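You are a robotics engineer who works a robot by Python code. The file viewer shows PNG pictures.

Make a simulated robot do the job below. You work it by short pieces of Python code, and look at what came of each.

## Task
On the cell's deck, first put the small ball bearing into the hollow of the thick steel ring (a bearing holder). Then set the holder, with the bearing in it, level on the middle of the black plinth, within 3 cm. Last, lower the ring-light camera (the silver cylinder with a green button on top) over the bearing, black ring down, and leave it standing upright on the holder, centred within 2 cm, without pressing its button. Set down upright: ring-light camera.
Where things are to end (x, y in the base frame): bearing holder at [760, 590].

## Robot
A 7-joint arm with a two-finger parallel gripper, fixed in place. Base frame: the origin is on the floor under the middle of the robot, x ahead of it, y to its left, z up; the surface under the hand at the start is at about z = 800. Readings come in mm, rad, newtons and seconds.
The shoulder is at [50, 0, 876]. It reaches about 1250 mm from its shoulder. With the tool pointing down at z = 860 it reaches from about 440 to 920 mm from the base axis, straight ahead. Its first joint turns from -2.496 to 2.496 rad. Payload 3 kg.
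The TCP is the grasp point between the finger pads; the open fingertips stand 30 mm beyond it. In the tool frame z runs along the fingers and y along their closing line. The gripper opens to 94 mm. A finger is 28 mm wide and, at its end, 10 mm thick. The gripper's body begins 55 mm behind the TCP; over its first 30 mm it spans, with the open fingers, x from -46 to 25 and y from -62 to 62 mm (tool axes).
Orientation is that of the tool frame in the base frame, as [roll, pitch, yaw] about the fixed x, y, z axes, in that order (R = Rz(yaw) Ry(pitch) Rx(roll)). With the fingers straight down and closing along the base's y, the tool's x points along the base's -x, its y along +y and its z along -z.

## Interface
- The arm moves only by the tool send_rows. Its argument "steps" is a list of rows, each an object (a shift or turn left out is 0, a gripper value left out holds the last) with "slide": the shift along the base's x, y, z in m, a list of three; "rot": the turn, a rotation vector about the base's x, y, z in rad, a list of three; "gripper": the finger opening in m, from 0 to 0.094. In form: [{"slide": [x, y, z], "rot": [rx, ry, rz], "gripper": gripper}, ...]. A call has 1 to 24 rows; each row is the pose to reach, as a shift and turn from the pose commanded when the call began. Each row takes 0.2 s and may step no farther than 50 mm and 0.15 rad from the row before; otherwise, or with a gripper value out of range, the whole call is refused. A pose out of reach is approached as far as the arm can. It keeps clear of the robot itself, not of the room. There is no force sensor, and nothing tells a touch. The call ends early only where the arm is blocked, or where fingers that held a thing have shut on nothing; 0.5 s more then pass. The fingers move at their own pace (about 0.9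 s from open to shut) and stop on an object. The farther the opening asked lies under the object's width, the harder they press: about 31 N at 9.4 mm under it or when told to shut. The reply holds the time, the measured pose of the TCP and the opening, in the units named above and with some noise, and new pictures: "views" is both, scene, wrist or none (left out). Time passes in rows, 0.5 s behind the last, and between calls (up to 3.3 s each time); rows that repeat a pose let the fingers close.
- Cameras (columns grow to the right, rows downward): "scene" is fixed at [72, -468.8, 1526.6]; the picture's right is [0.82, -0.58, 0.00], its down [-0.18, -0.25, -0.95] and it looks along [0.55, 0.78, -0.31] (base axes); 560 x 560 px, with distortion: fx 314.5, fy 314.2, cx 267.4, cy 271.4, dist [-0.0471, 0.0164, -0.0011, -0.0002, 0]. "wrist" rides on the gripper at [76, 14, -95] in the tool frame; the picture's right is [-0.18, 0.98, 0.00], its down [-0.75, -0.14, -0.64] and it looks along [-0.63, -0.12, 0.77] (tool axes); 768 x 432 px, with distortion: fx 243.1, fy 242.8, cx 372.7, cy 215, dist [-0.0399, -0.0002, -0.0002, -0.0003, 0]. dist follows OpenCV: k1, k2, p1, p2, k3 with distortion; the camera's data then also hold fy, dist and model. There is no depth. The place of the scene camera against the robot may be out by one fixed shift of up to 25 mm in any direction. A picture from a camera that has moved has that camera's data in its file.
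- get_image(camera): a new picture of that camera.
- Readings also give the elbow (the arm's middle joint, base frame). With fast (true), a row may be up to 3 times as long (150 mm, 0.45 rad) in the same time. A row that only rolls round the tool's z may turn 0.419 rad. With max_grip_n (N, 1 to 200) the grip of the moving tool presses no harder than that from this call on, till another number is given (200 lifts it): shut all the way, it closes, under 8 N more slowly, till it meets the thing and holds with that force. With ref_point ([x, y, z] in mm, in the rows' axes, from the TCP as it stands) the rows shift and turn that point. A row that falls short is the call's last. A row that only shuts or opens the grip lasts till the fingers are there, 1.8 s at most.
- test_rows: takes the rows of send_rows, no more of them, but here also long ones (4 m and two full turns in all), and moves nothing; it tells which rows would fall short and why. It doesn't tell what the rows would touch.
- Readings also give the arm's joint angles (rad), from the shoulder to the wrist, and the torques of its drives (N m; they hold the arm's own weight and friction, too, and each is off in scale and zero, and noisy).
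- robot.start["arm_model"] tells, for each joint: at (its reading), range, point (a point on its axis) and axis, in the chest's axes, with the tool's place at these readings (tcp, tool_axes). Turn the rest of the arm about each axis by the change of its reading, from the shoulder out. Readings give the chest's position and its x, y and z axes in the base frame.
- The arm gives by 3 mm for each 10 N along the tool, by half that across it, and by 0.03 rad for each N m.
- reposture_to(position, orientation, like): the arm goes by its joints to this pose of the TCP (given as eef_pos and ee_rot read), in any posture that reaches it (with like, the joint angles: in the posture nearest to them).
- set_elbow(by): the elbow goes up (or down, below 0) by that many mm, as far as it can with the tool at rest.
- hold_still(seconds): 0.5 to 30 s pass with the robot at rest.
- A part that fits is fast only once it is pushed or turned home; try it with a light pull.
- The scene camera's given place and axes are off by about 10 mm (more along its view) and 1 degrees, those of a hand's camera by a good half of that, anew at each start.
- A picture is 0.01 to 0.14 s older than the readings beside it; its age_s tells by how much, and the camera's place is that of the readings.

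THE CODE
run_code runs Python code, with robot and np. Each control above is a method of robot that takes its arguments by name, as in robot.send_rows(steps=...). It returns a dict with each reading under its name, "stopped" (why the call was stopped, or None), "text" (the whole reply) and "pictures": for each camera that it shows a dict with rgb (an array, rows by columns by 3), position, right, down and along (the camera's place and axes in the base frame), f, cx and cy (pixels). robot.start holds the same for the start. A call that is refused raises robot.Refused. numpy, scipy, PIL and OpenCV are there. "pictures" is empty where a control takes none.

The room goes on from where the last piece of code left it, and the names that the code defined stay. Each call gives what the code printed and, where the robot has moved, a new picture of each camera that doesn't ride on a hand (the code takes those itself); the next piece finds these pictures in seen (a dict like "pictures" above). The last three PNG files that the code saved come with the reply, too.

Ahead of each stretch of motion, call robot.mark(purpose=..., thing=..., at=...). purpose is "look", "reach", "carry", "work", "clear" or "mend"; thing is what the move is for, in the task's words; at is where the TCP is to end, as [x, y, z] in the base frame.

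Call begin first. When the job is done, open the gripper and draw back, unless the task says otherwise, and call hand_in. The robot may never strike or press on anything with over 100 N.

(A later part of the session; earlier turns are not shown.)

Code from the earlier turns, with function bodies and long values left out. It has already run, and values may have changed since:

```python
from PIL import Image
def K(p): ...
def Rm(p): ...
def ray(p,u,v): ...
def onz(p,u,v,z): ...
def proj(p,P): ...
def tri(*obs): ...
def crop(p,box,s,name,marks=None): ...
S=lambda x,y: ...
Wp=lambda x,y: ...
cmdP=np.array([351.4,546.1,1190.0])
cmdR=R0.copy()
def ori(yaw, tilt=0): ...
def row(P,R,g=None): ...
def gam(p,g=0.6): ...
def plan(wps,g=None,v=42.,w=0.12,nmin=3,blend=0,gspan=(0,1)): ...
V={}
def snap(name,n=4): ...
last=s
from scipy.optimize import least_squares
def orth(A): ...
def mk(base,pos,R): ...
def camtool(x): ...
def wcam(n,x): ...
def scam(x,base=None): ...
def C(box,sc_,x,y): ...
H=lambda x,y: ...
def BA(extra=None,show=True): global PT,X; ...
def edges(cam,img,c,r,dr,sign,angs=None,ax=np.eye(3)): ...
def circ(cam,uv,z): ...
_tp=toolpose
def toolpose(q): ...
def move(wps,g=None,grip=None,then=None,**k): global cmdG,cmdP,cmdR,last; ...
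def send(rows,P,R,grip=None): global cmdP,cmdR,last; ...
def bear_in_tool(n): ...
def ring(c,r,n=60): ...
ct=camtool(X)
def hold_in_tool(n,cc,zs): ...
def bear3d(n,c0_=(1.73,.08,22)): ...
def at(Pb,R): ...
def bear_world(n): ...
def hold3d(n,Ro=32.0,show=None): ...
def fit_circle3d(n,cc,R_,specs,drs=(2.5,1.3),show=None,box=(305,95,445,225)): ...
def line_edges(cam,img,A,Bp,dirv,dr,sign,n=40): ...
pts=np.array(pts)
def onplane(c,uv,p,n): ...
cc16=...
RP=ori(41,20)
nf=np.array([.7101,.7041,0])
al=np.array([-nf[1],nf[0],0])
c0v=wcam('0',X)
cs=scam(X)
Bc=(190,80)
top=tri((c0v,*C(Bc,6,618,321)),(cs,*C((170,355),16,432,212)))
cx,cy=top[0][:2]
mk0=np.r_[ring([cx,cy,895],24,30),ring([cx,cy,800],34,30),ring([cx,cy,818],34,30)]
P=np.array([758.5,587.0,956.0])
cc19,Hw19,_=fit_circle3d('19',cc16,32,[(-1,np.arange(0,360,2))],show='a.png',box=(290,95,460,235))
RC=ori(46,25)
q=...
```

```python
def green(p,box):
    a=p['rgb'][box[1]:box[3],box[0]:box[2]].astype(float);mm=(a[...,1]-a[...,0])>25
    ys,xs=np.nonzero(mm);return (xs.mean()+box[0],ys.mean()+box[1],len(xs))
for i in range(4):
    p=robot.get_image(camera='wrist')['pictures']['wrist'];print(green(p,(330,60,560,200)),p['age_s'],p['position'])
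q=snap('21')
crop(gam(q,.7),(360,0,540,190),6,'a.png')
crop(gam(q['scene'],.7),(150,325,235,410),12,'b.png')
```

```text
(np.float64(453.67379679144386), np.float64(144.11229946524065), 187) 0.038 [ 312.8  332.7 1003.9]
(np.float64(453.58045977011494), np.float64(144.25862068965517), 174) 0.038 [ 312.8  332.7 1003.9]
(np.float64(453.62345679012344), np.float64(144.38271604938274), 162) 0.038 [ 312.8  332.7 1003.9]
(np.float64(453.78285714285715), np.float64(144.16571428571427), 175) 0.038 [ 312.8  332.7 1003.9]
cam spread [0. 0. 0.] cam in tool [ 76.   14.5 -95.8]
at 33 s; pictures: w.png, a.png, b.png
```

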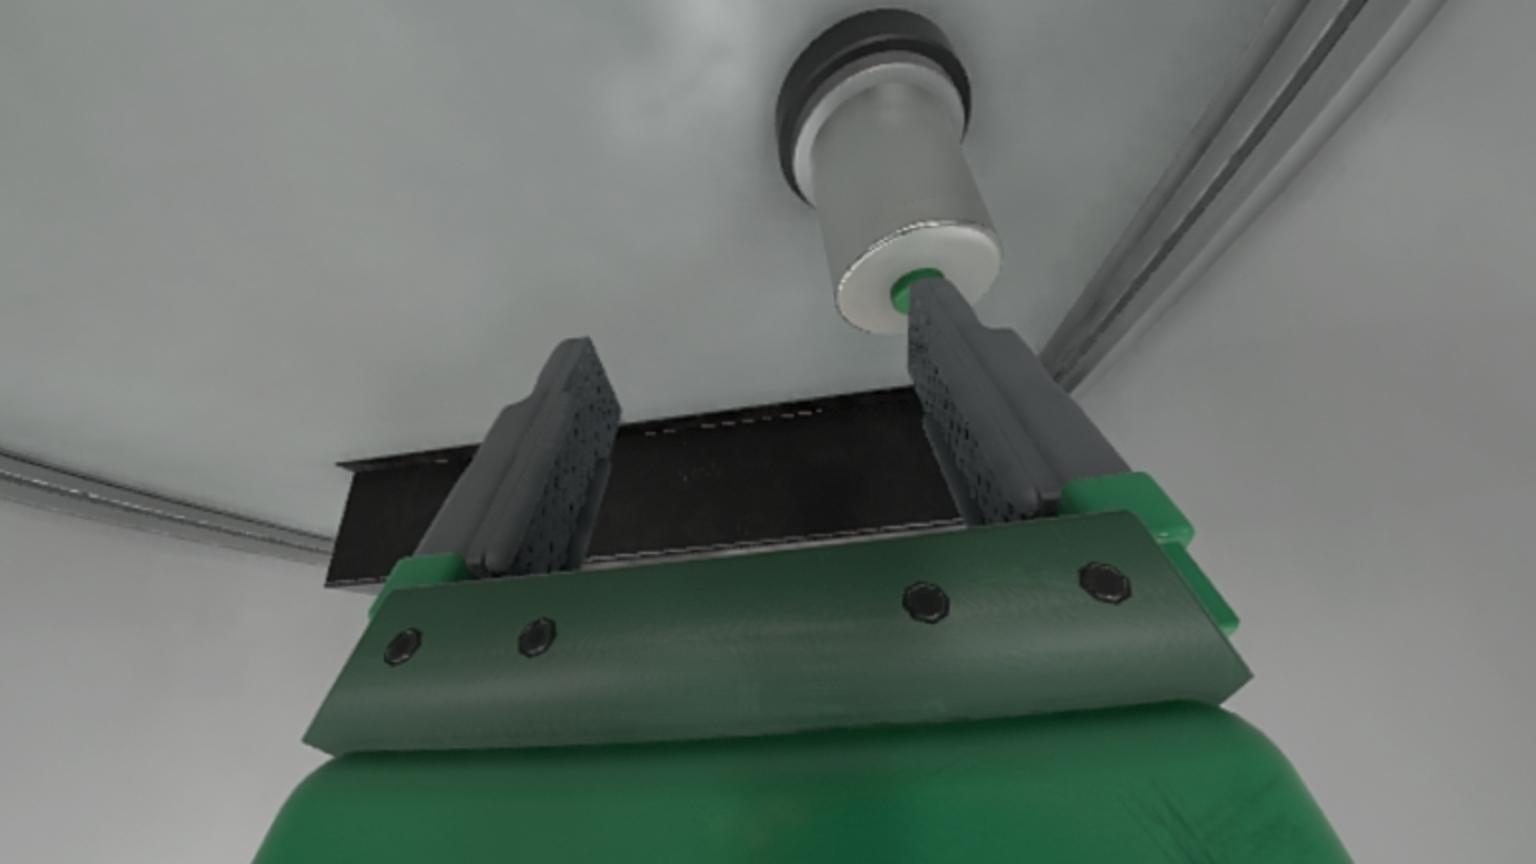

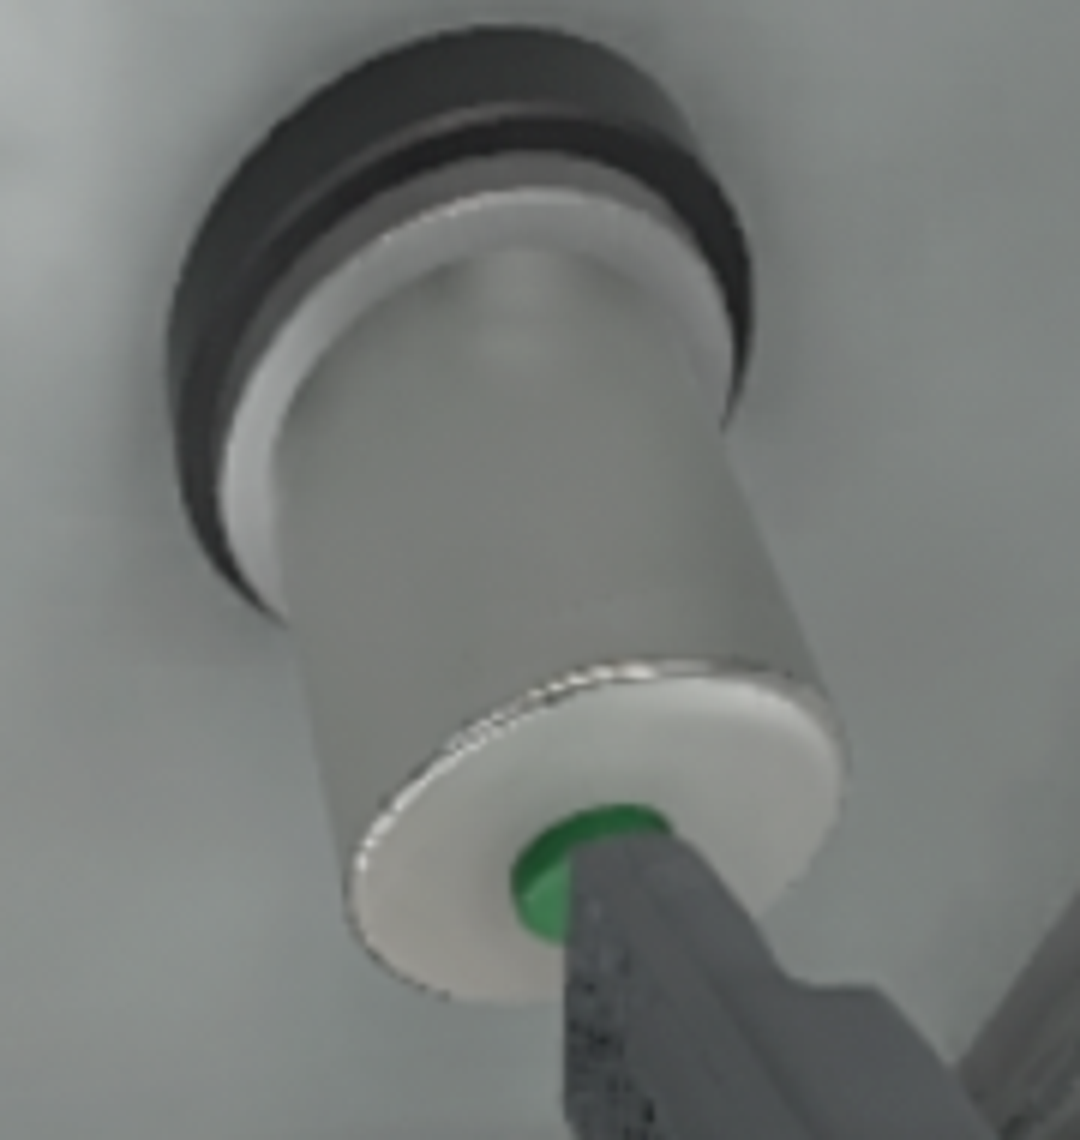

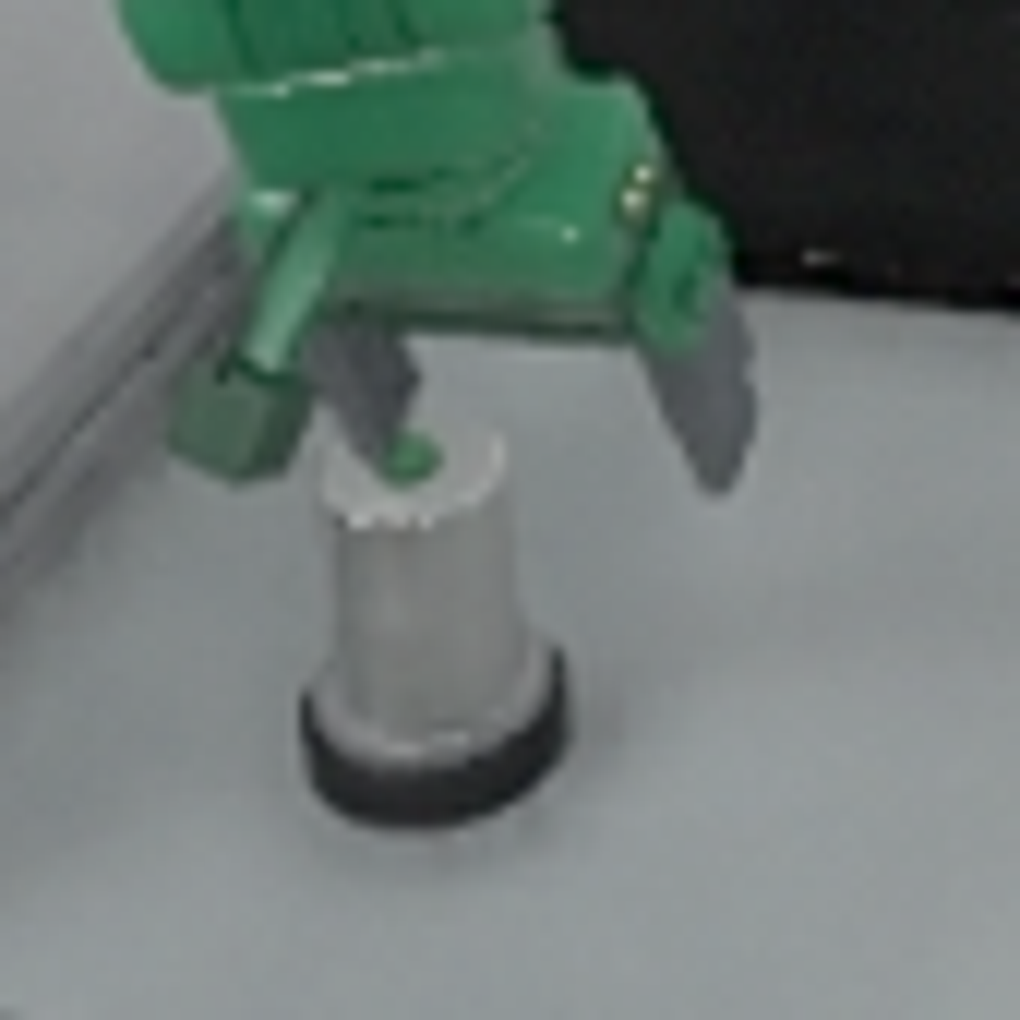

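```python
c=wcam('21',X);Bw=(360,0)
bt=tri((c,*C(Bw,6,600,890)),(cs,*C((150,325),12,410,452)));print('button',bt)
ctr=bt[0]
eb=edges(c,V['21']['rgb'],[ctr[0],ctr[1],800],37.5,4,1,np.arange(185,305,3));print('base',circ(c,eb,800.5))
rim=[C(Bw,6,*uv) for uv in((347,890),(385,970),(450,1000),(520,1004),(780,900),(830,825),(845,770),(800,690),(700,660),(600,665),(480,725),(390,805))]
for z in(892,895,898):print(z,circ(c,rim,z))
a=circ(c,eb,800.5)[0]
crop(gam(V['21'],.7),(360,0,540,190),6,'a.png',np.r_[eb,proj(c,ring([a[0],a[1],895],26.5,30))])
print('left rail',[ (onz(c,*H(*uv),800)@al).round() for uv in((1037,352),(1275,0))],'camera',np.r_[a[:2],0]@al)
for y in (46,50,54):print(robot.test_rows(steps=[row([a[0],a[1],945],ori(y,25)),row([a[0],a[1],866],ori(y,25))])['text'])
```

```text
button (array([381.6, 461.3, 898. ]), [0.4, 0.4])
base (array([381.25464788, 460.27764623,  37.83881248]), np.float64(0.06313388716104384))
892 (array([382.16567289, 462.50366862,  27.27171413]), np.float64(0.21567946139349736))
895 (array([380.39879483, 458.95434108,  26.51402617]), np.float64(0.21107037056894384))
898 (array([378.63191446, 455.40500333,  25.75634065]), np.float64(0.20646581309655332))
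left rail [np.float64(210.0), np.float64(211.0)] camera 58.401759014025444
every row is in reach
every row is in reach
every row is in reach
at 33 s; pictures: scene, a.png
```

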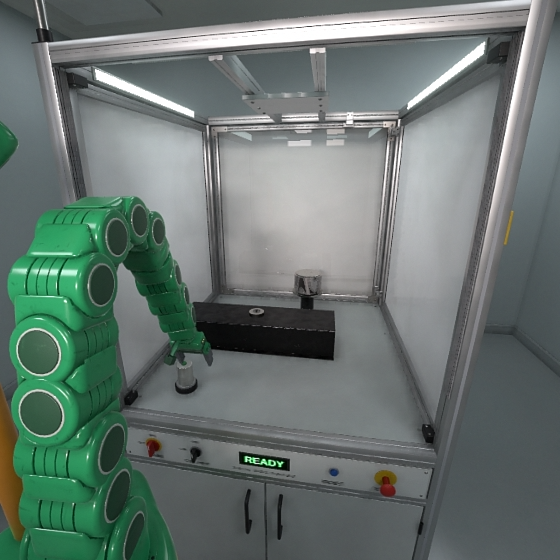

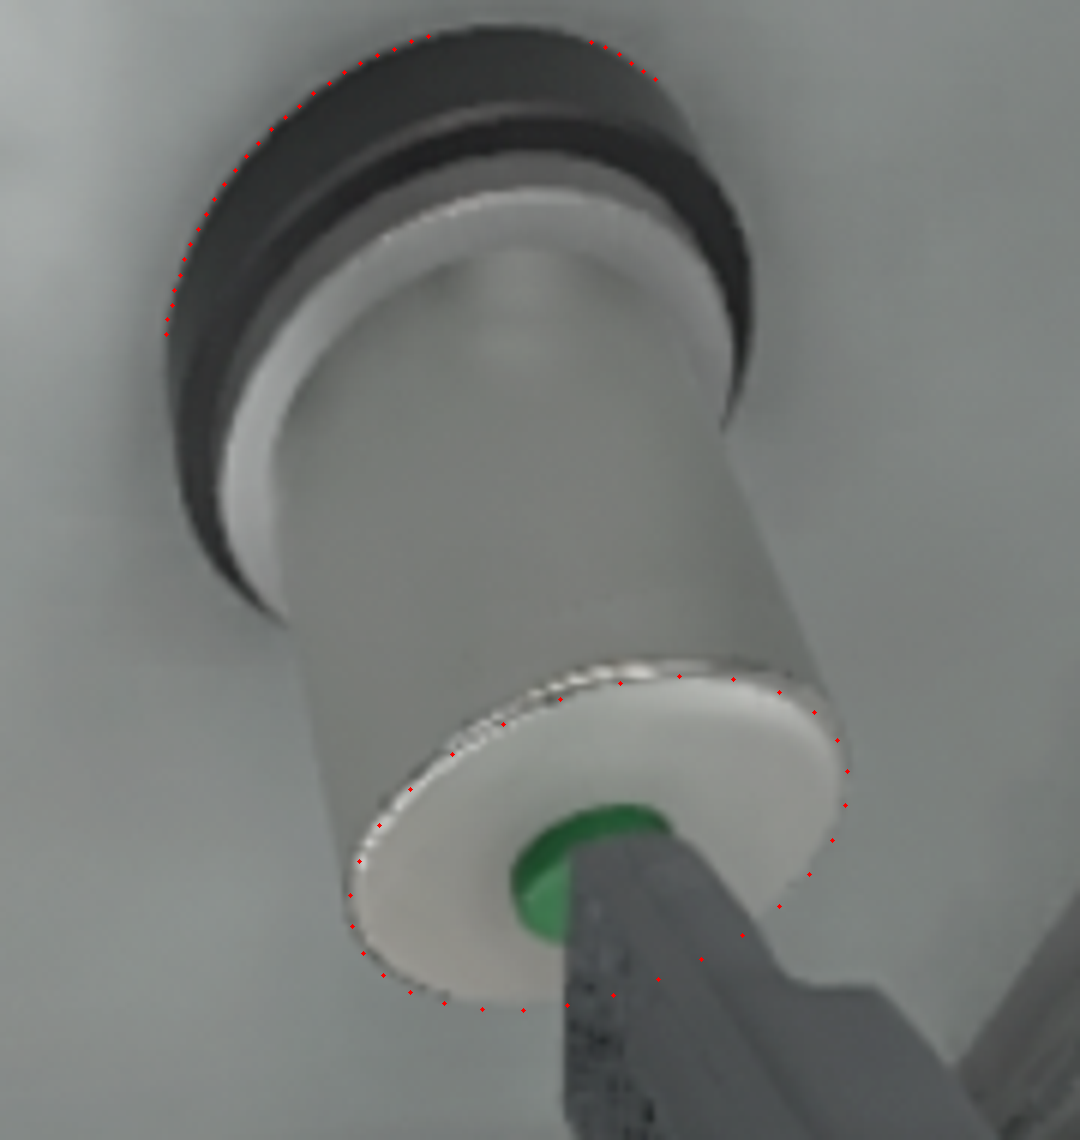

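```python
CP=np.array([381.2,460.4]);RC=ori(48,25)
robot.mark(purpose='reach',thing='ring-light camera',at=[381.5,459.7,867])
move([([389,430,957],ori(47,25)),([379.5,457.3,944],RC)],v=30,blend=.5)
q=snap('22');c=wcam('22',X)
eb=edges(c,q['rgb'],[*CP,800.5],37.8,4,1,np.arange(165,290,3));print('base',circ(c,eb,800.5))
crop(gam(q,.7),(300,10,460,200),6,'a.png',np.r_[eb,proj(c,ring([*CP,894],26.8,30))])
```

```text
4 rows; stopped None pos [379.1, 456.5, 942.0] err [-0.4 -0.8 -2. ] [-0.0021  0.0012  0.0026] g 86.4 
 q [-0.969, 0.103, -0.019, 0.56, -0.176, 0.056, 0.318] tq [1.21, -17.1, 0.92, -2.81, -0.01, -0.31, 0.04]
cam spread [0. 0. 0.] cam in tool [ 74.8  16.8 -96.7]
base (array([368.88260576, 450.76046644,  32.61996405]), np.float64(0.08812639248375831))
at 34 s; pictures: scene, w.png, a.png
```

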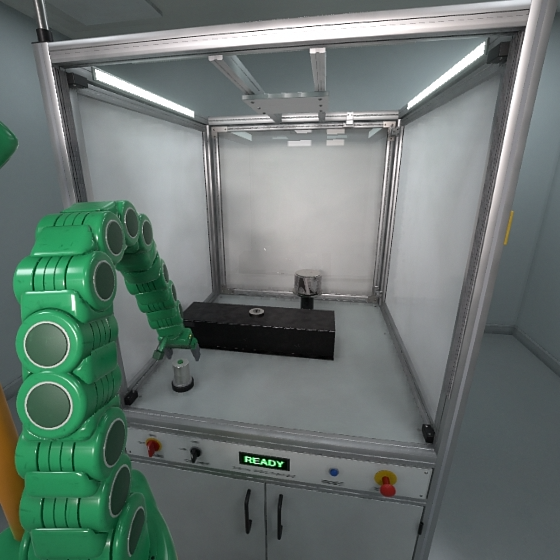

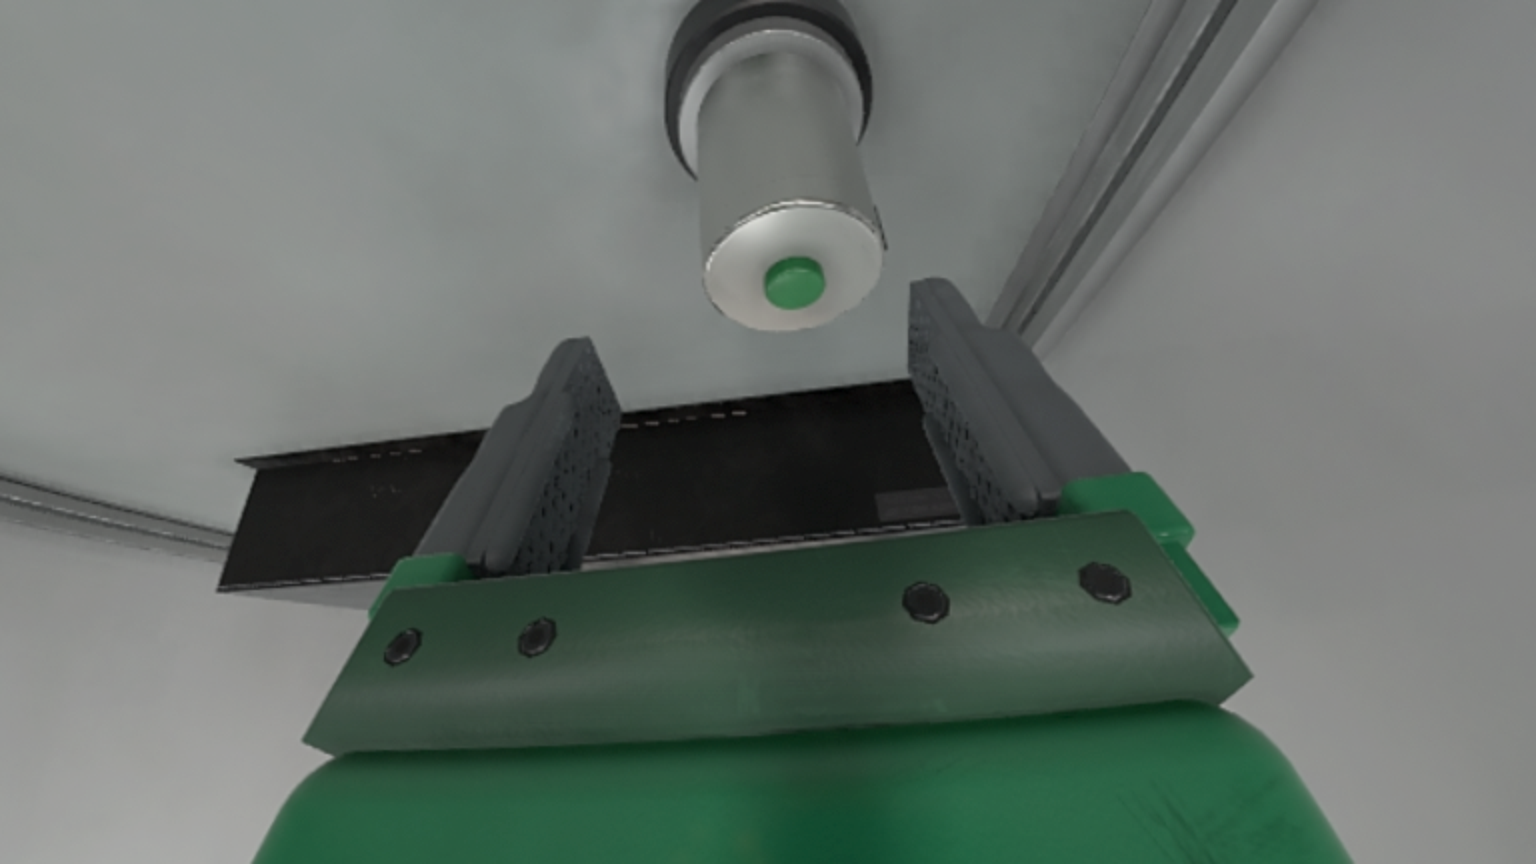

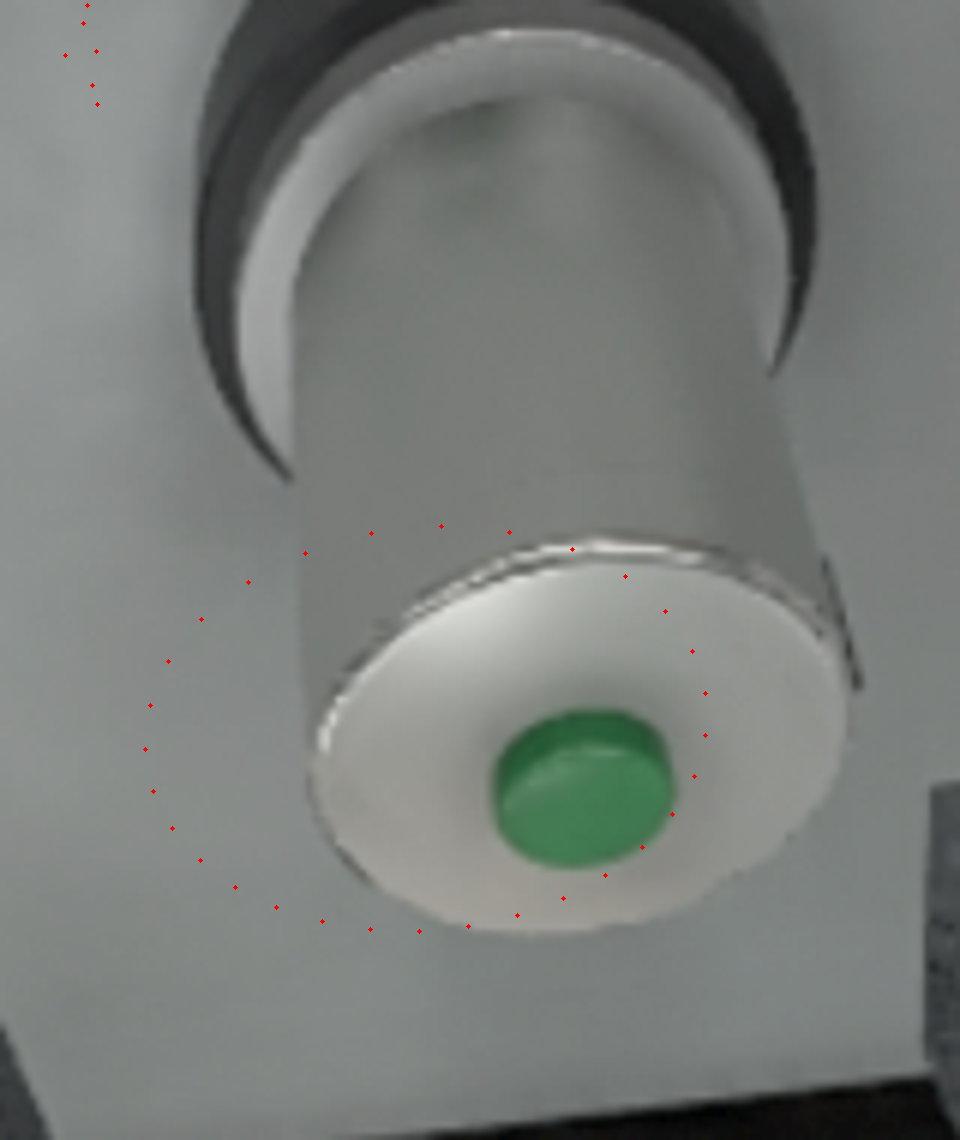

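```python
c=wcam('22',X);Bw=(300,10)
gs=green(V['22']['scene'],(175,358,188,368));print(gs)
print('button',tri((c,*C(Bw,6,587,806)),(cs,gs[0],gs[1]-.4)),onz(c,*C(Bw,6,587,806),899.5))
rim=[C(Bw,6,*uv) for uv in((308,775),(365,885),(450,922),(550,933),(680,905),(790,825),(848,715),(820,620),(700,552),(590,537),(470,570),(350,670))]
a=circ(c,rim,894)[0];print(a)
CP=a[:2]
sh=np.r_[CP-[404.4,404],0]
c0s=mk(c0v,c0v['position']+sh,Rm(c0v))
for uv in((480,420),(545,385),(610,690),(650,610)):
    for uw in((860,690),(825,555)):
        t_=tri((c,*C(Bw,6,*uw)),(c0s,*C((270,85),14,*uv)));d=t_[0][:2]-CP
        print(uv,uw,t_[1],'r',np.linalg.norm(d).round(1),'az',np.degrees(np.arctan2(d[1],d[0])).round(),'z',t_[0][2])
crop(gam(V['22']['scene'],.7),(150,325,235,410),12,'b.png')
crop(gam(V['0'],.5),(275,95,330,150),16,'a.png')
p=robot.get_image(camera='wrist')['pictures']['wrist'];print(green(p,(330,60,560,200)),green(V['22'],(330,60,560,200)))
```

```text
(np.float64(179.6153846153846), np.float64(361.38461538461536), 13)
button (array([371.4, 470.9, 901.6]), [0.2, 0.2]) [372.79126323 472.64398999 899.5       ]
[373.76178607 472.92113962  26.48933713]
(480, 420) (860, 690) [0.5, 0.5] r 30.3 az 130.0 z 885.8
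(480, 420) (825, 555) [2.5, 2.5] r 26.8 az 134.0 z 871.6
(545, 385) (860, 690) [2.3, 2.3] r 34.5 az 122.0 z 879.4
(545, 385) (825, 555) [0.7, 0.7] r 30.7 az 124.0 z 864.1
(610, 690) (860, 690) [14.6, 14.6] r 29.8 az 93.0 z 883.1
(610, 690) (825, 555) [18.3, 18.3] r 25.2 az 91.0 z 869.3
(650, 610) (860, 690) [10.2, 10.2] r 34.9 az 95.0 z 876.6
(650, 610) (825, 555) [14.0, 14.0] r 30.4 az 94.0 z 861.5
(np.float64(396.85185185185185), np.float64(141.2866344605475), 621) (np.float64(396.8181818181818), np.float64(141.29383116883116), 616)
at 34 s; pictures: b.png, a.png
```

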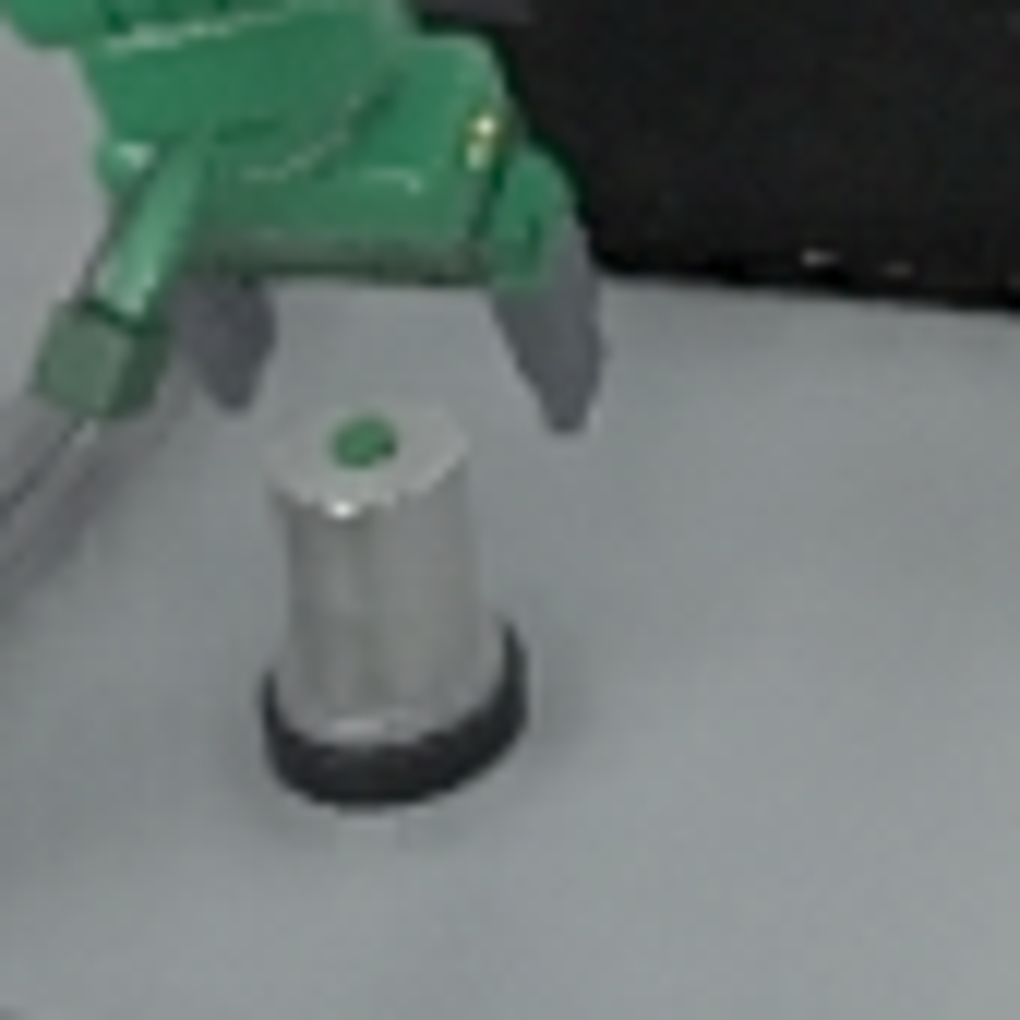

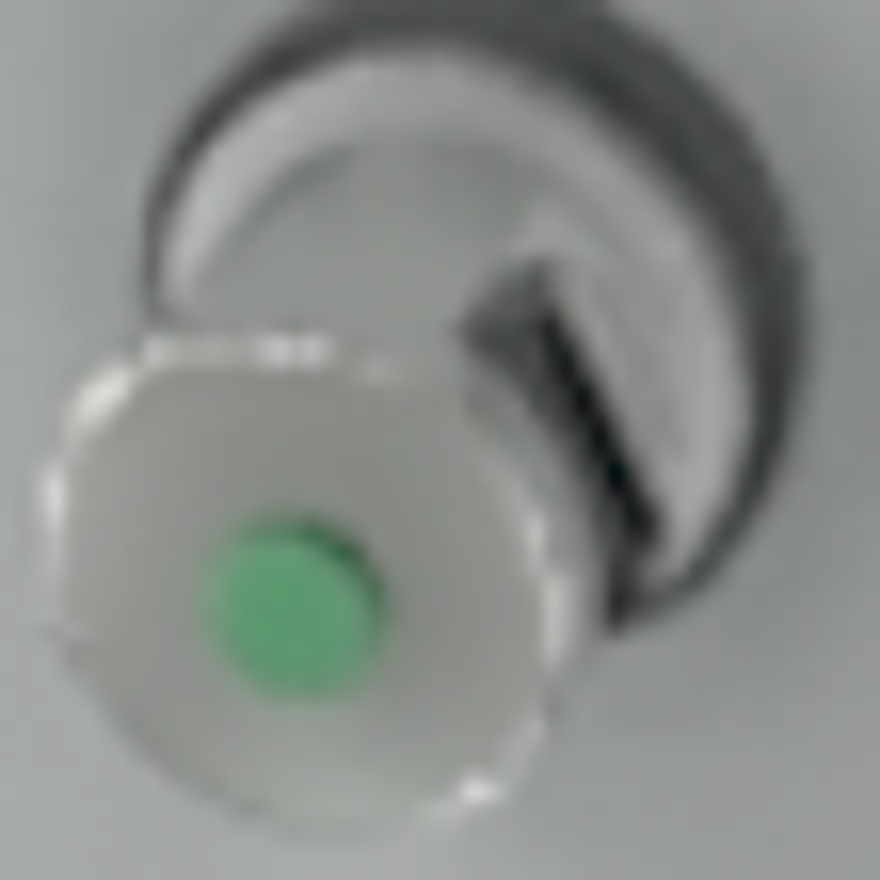

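```python
CP=np.array([373.3,472.5]);RC=ori(72,25);GC=np.array([CP[0]+.4,CP[1]-.4,867.5])
print(robot.test_rows(steps=[row(GC,RC),row(GC+[20,10,120],ori(68,25)),row([600,535,1040],ori(54,25)),row([760,590,1035],ori(45,25)),row([760,590,1000],ori(45,25))])['text'])
robot.mark(purpose='reach',thing='ring-light camera',at=[float(a) for a in GC])
move([([GC[0],GC[1],938],RC)],w=.14)
q=snap('23');c=wcam('23',X)
g1=green(q,(330,60,560,220));g0=green(V['22'],(330,60,560,220))
b1=onz(c,*g1[:2],897.5);b0=onz(wcam('22',X),*g0[:2],897.5);print(b0,b1)
crop(gam(q,.7),(300,10,460,200),6,'a.png',proj(c,ring([*CP,894],26.8,30)))
if np.linalg.norm(b1-b0)<3.5:
    move([(GC,RC)],nmin=5)
    q=snap('24');c=wcam('24',X)
    crop(gam(q,.7),(270,30,490,300),4,'b.png',proj(c,np.r_[ring([*CP,894],26.8,30),ring([*CP,800.5],37.8,40)]))
```

```text
every row is in reach
5 rows; stopped None pos [371.8, 473.0, 937.4] err [-1.9  0.9 -0.6] [ 0.0004 -0.0074 -0.0023] g 86.4 
 q [-0.955, 0.112, 0.143, 0.552, -0.45, 0.066, -0.028] tq [1.17, -17.4, 0.02, -2.88, 0.2, -0.47, 0.1]
cam spread [0. 0. 0.] cam in tool [ 75.9  14.8 -94.9]
[372.91724534 472.68099849 897.5       ] [372.98283914 473.36171684 897.5       ]
5 rows; stopped None pos [373.0, 473.2, 867.0] err [-0.7  1.1 -0.5] [ 0.     -0.0053 -0.0044] g 86.4 
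 q [-0.93, 0.157, 0.101, 0.567, -0.436, -0.002, -0.017] tq [0.94, -18.75, 0.12, -1.71, 0.18, -0.49, 0.13]
cam spread [0. 0. 0.] cam in tool [ 75.2  15.1 -95.2]
at 37 s; pictures: scene, a.png, w.png, b.png
```

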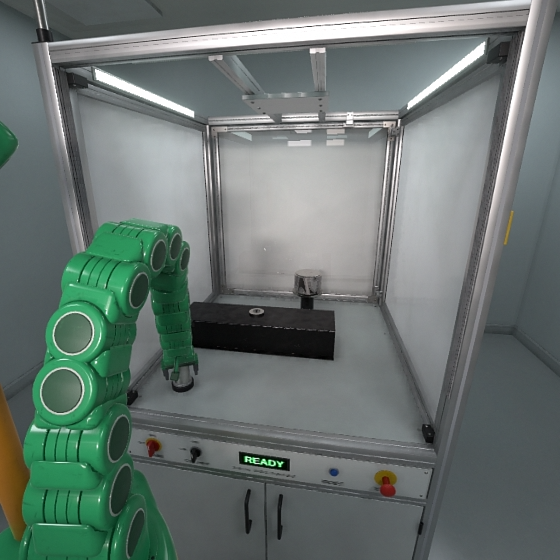

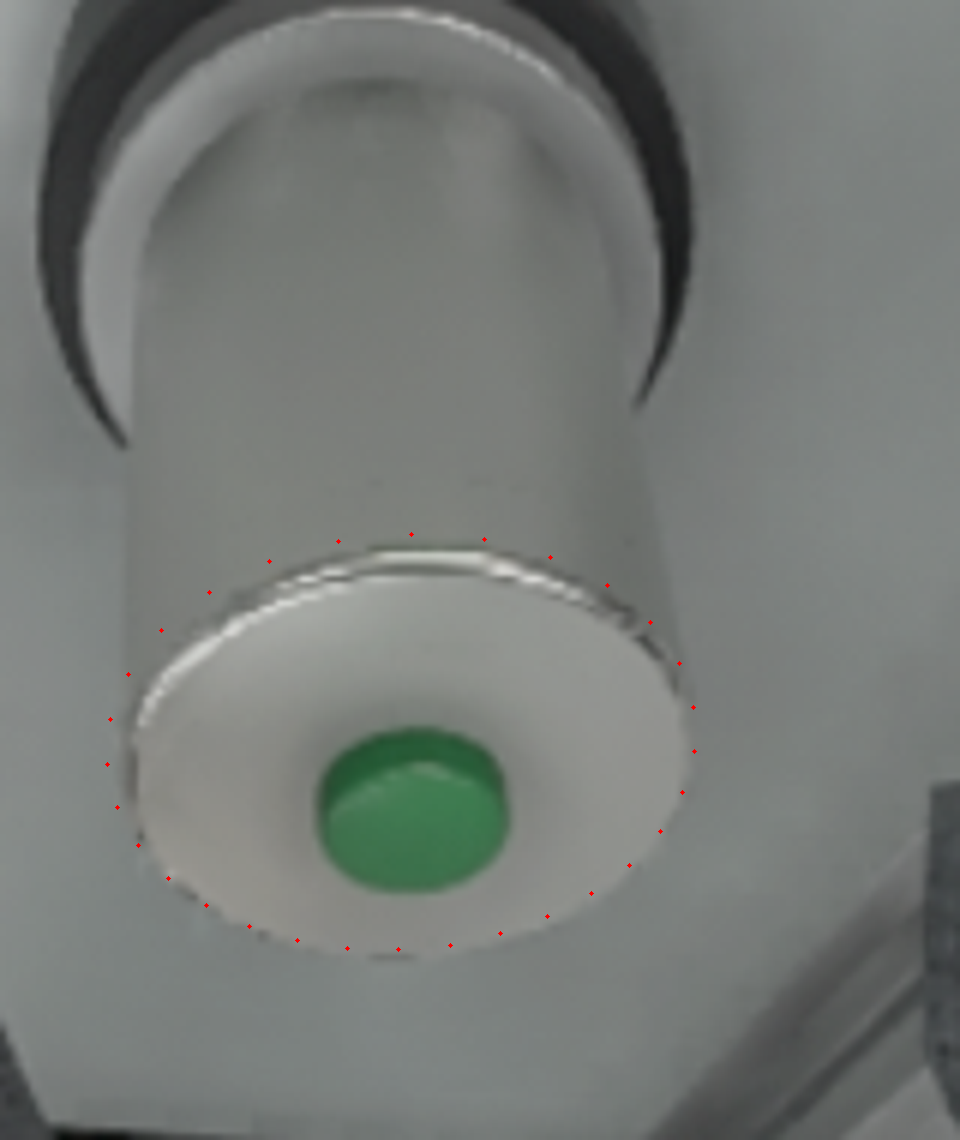

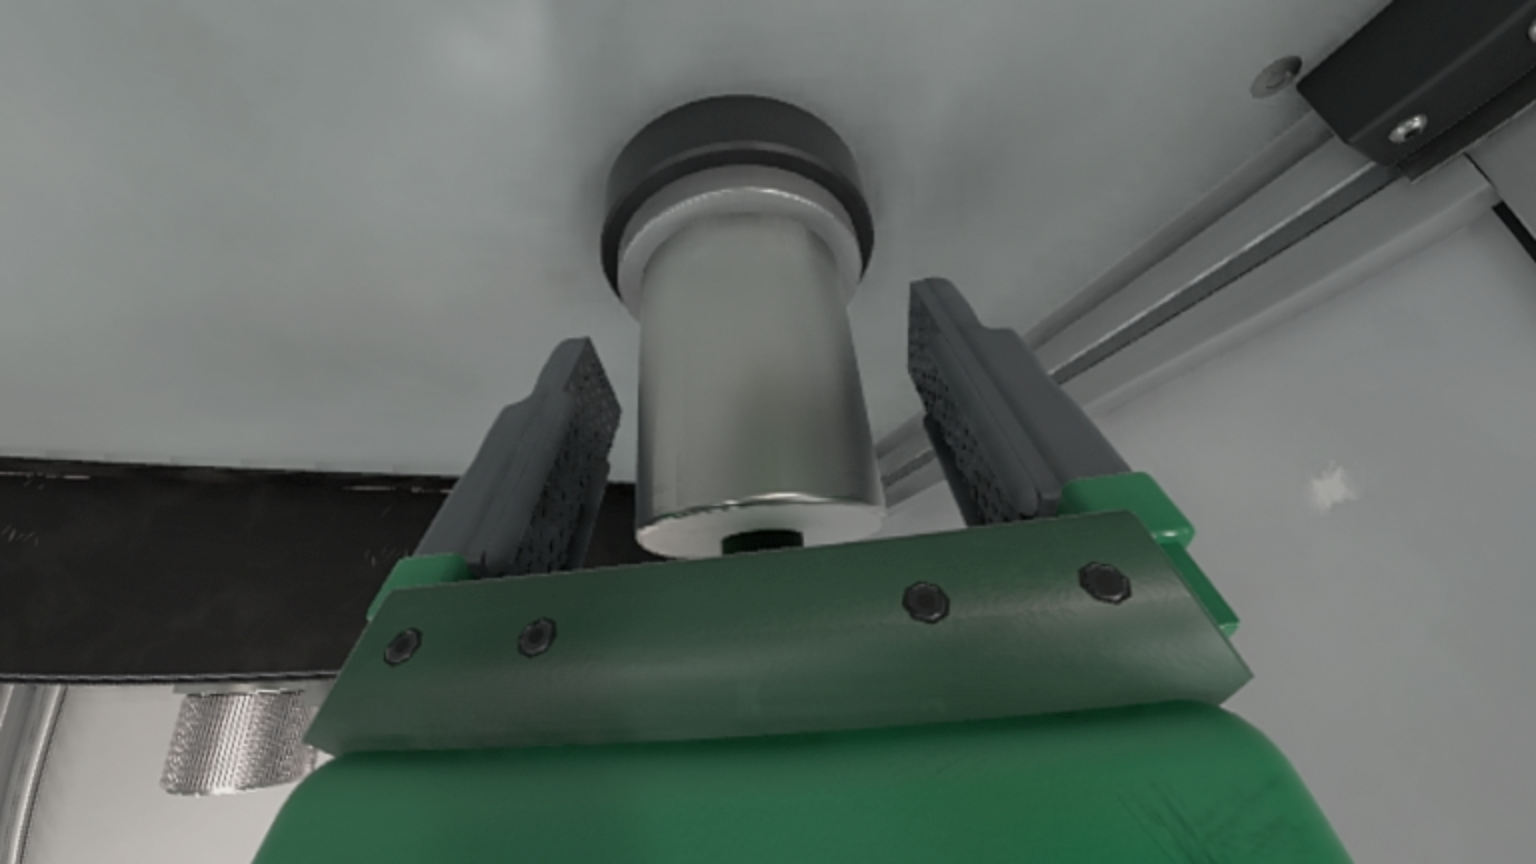

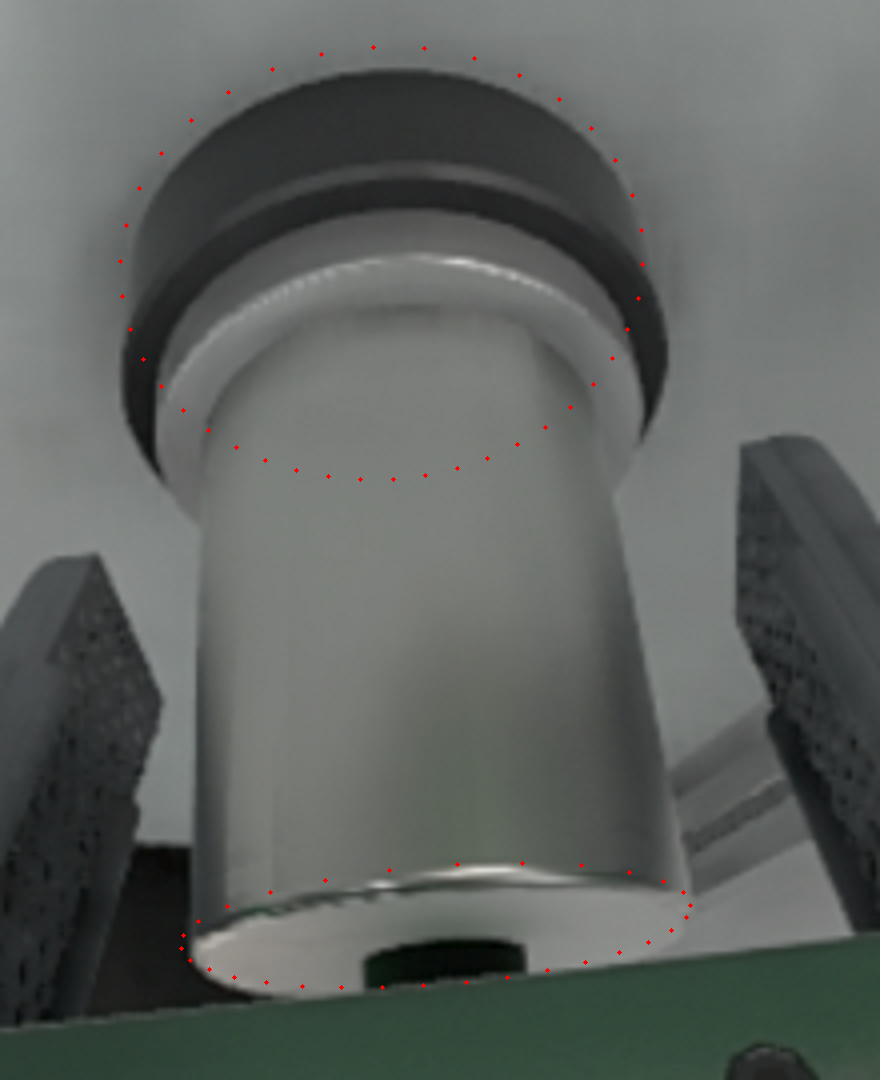

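```python
robot.mark(purpose='reach',thing='ring-light camera',at=[float(a) for a in GC])
send([row(cmdP,cmdR,0)],cmdP,cmdR,grip=32)
q=snap('25');print(_tp(q)[0])
def cam_fit(n,show):
    # black ring: flange foot circle (dark to grey) and the body's top rim
    c=wcam(n,X);t,Rr=toolpose(V[n]);img=V[n]['rgb']
    hd=np.degrees(np.arctan2(-Rr[1,0],-Rr[0,0]))
    zb=t[2]-67.4
    e=edges(c,img,[t[0],t[1]+1,zb+2],37,3,1,hd+180+np.arange(-72,55,2))
    for h in(1,2,3):
        a=circ(c,e,zb+h)[0];print(n,'base h',h,a.round(2),'rel tcp',(a[:2]-t[:2]).round(2))
    crop(gam(V[n],.7),(270,30,490,300),4,show,e);return e
e24=cam_fit('24','a.png');e25=cam_fit('25','b.png')
# body silhouette in views 22, 23, 24 gives axis and radius
sil={'22':[C((300,10),6,*u) for u in((297,600),(795,480))],'23':[C((300,10),6,*u) for u in((126,600),(660,540))],'24':[C((270,30),4,*u) for u in((196,700),(650,660))]}
def res(a):
    r=[]
    for n,uvs in sil.items():
        for uv in uvs:
            o,d=ray(wcam(n,X),*uv);d=d[:2]/np.linalg.norm(d[:2]);v=a[:2]-o[:2];r.append(abs(d[0]*v[1]-d[1]*v[0])-a[2])
    return r
o=least_squares(res,[*CP,26]);print(o.x,o.fun.round(2),toolpose(V['24'])[0],toolpose(V['25'])[0])
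print('button',tri((wcam('22',X),*C((300,10),6,587,806)),(wcam('23',X),*C((300,10),6,415,826))))
c=wcam('24',X)
for z in (892,893,894,895):
    print(z,circ(c,[C((270,30),4,*u) for u in((192,948),(230,985),(300,998),(640,955),(690,915),(600,884),(500,882),(400,890),(280,910))],z)[0].round(1),circ(wcam('23',X),[C((300,10),6,*u) for u in((137,770),(175,880),(290,940),(400,956),(560,915),(670,820),(688,740),(620,625),(430,574),(260,615))],z)[0].round(1))
```

```text
1 rows; stopped None pos [373.3, 473.1, 866.8] err [-0.4  1.  -0.7] [-0.0048 -0.0009 -0.0041] g 57.4 
 q [-0.932, 0.157, 0.106, 0.564, -0.438, 0.003, -0.021] tq [0.45, -22.25, 0.53, -3.76, 0.05, -1.24, 0.04]
cam spread [0. 0. 0.] cam in tool [ 76.1  14.5 -94.9]
[373.00287273 473.26548236 866.91735302]
24 base h 1 [373.88 475.06  37.95] rel tcp [1.1  1.52]
24 base h 2 [373.5  474.24  37.63] rel tcp [0.71 0.69]
24 base h 3 [373.11 473.41  37.3 ] rel tcp [ 0.33 -0.13]
25 base h 1 [373.96 475.13  38.07] rel tcp [0.76 1.98]
25 base h 2 [373.58 474.31  37.75] rel tcp [0.38 1.15]
25 base h 3 [373.2  473.48  37.42] rel tcp [-0.    0.33]
[371.60006985 470.53481186  25.7669723 ] [-0.    0.02 -0.11 -0.36  0.12  0.35] [372.7871822  473.54449221 867.24689873] [373.20095758 473.15516079 866.83911767]
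button (array([372.5, 472.3, 900. ]), [0.1, 0.1])
892 [380.  487.3  30.3] [374.6 477.1  26.1]
893 [378.  483.   29.1] [374.1 476.1  25.8]
894 [376.  478.8  27.9] [373.6 475.1  25.5]
895 [374.  474.5  26.7] [373.1 474.   25.2]
at 39 s; pictures: scene, w.png, a.png, b.png
```

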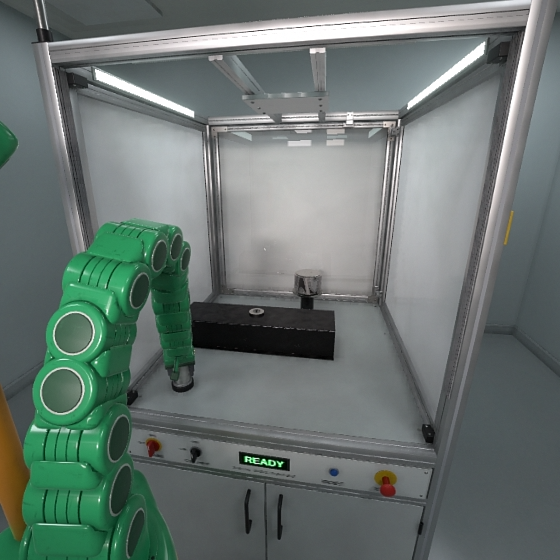

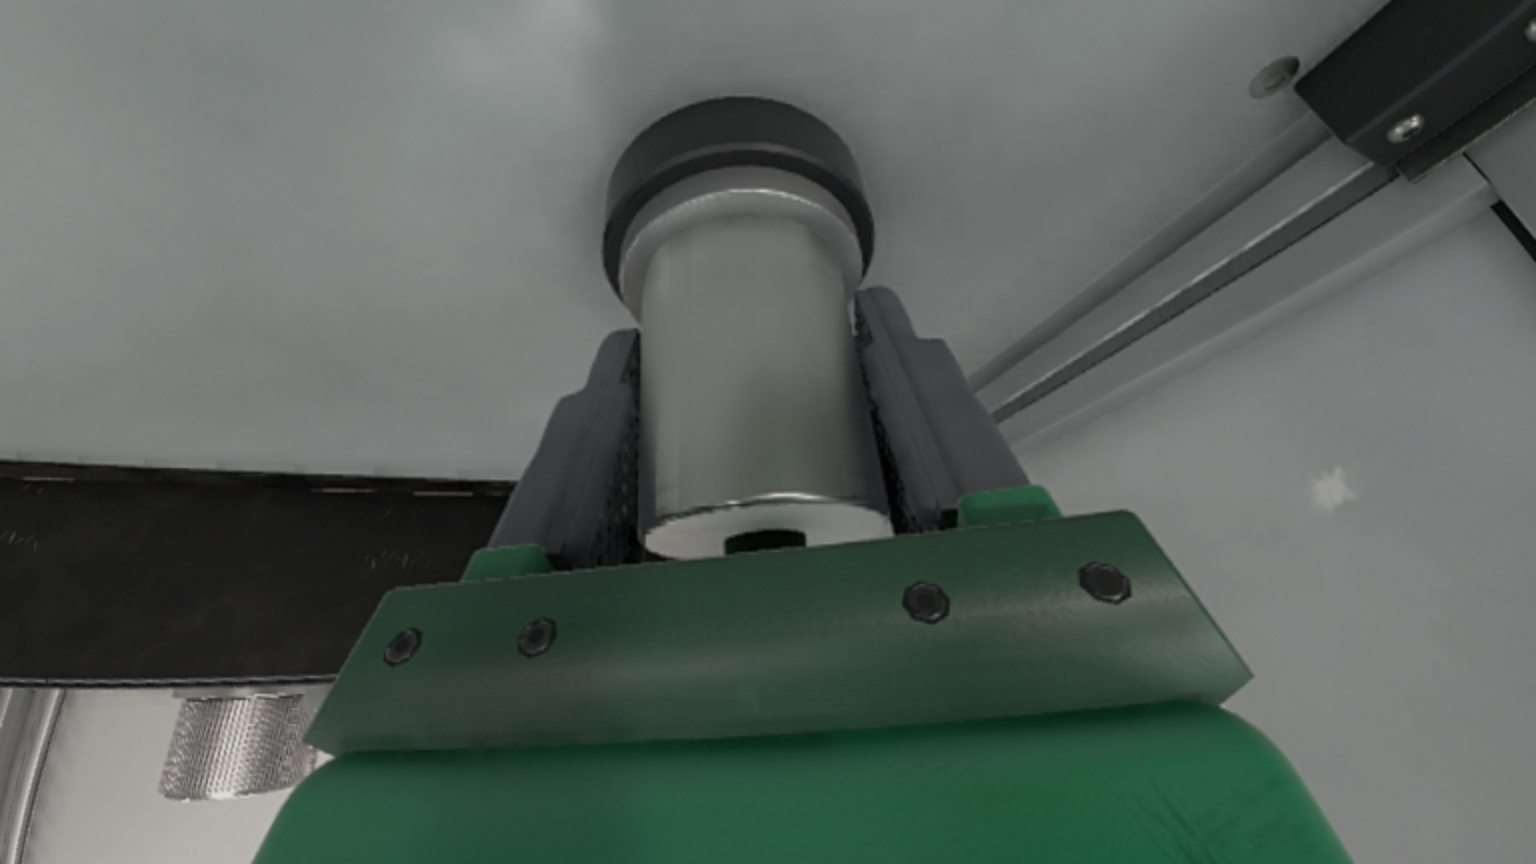

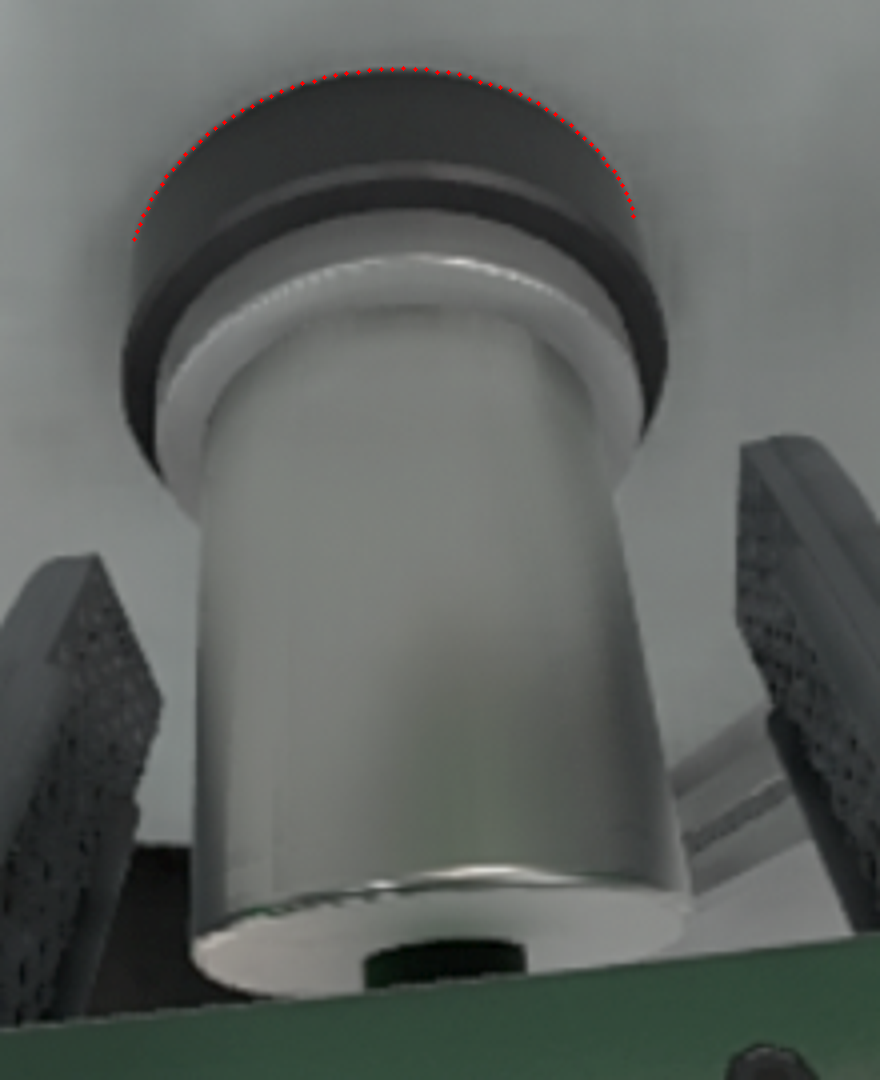

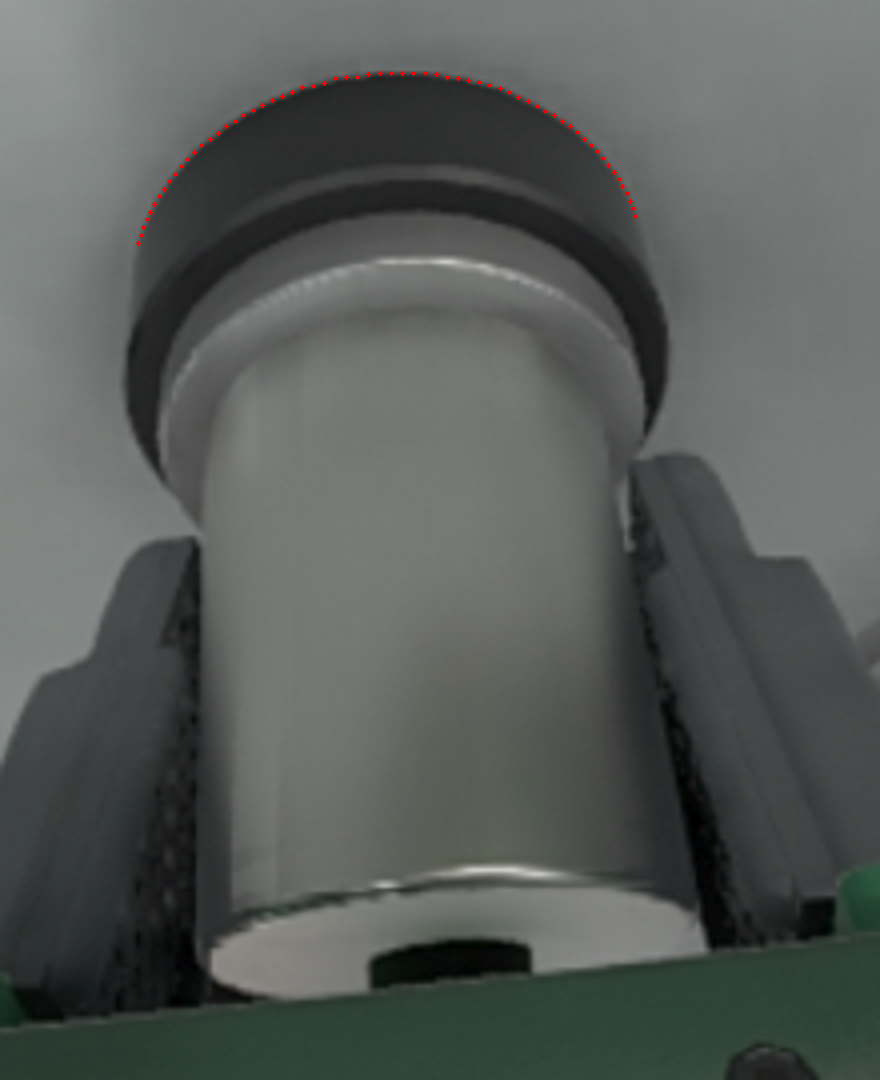

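```python
Bg=(270,30)
print('tips',onz(ct,*C(Bg,4,197,538),30).round(1),onz(ct,*C(Bg,4,631,460),30).round(1))
t,Rr=toolpose(V['25']);ax=Rr.T@ori(72)
for uv in((202,500),(196,700),(196,900),(612,480),(655,680),(697,900),(450,945),(370,970),(531,960)):
    Pq=onplane(ct,C(Bg,4,*uv),ax[:,0]*3,ax[:,0]);print(uv,(ax.T@Pq).round(1))
p=robot.get_image(camera='wrist')['pictures']['wrist']
ims=[np.array(Image.fromarray(gam(p,.45)['rgb']).crop(b).resize((560,1120),Image.BICUBIC)) for b in((280,130,360,290),(400,130,480,290))]
Image.fromarray(np.hstack(ims)).save('a.png')
crop(gam(V['25']['scene'],.6),(155,340,210,400),16,'b.png')
```

```text
tips [ 13.2 -29.5  30. ] [13.9 29.9 30. ]
(202, 500) [  3.  -27.6  36.2]
(196, 700) [  3.  -27.8   5.4]
(196, 900) [  3.  -27.2 -19.9]
(612, 480) [ 3.  26.5 28. ]
(655, 680) [ 3.  26.7 -0.7]
(697, 900) [  3.   26.5 -26.3]
(450, 945) [  3.    0.7 -28. ]
(370, 970) [  3.   -7.9 -29.7]
(531, 960) [  3.    8.9 -30.5]
at 39 s; pictures: a.png, b.png
```

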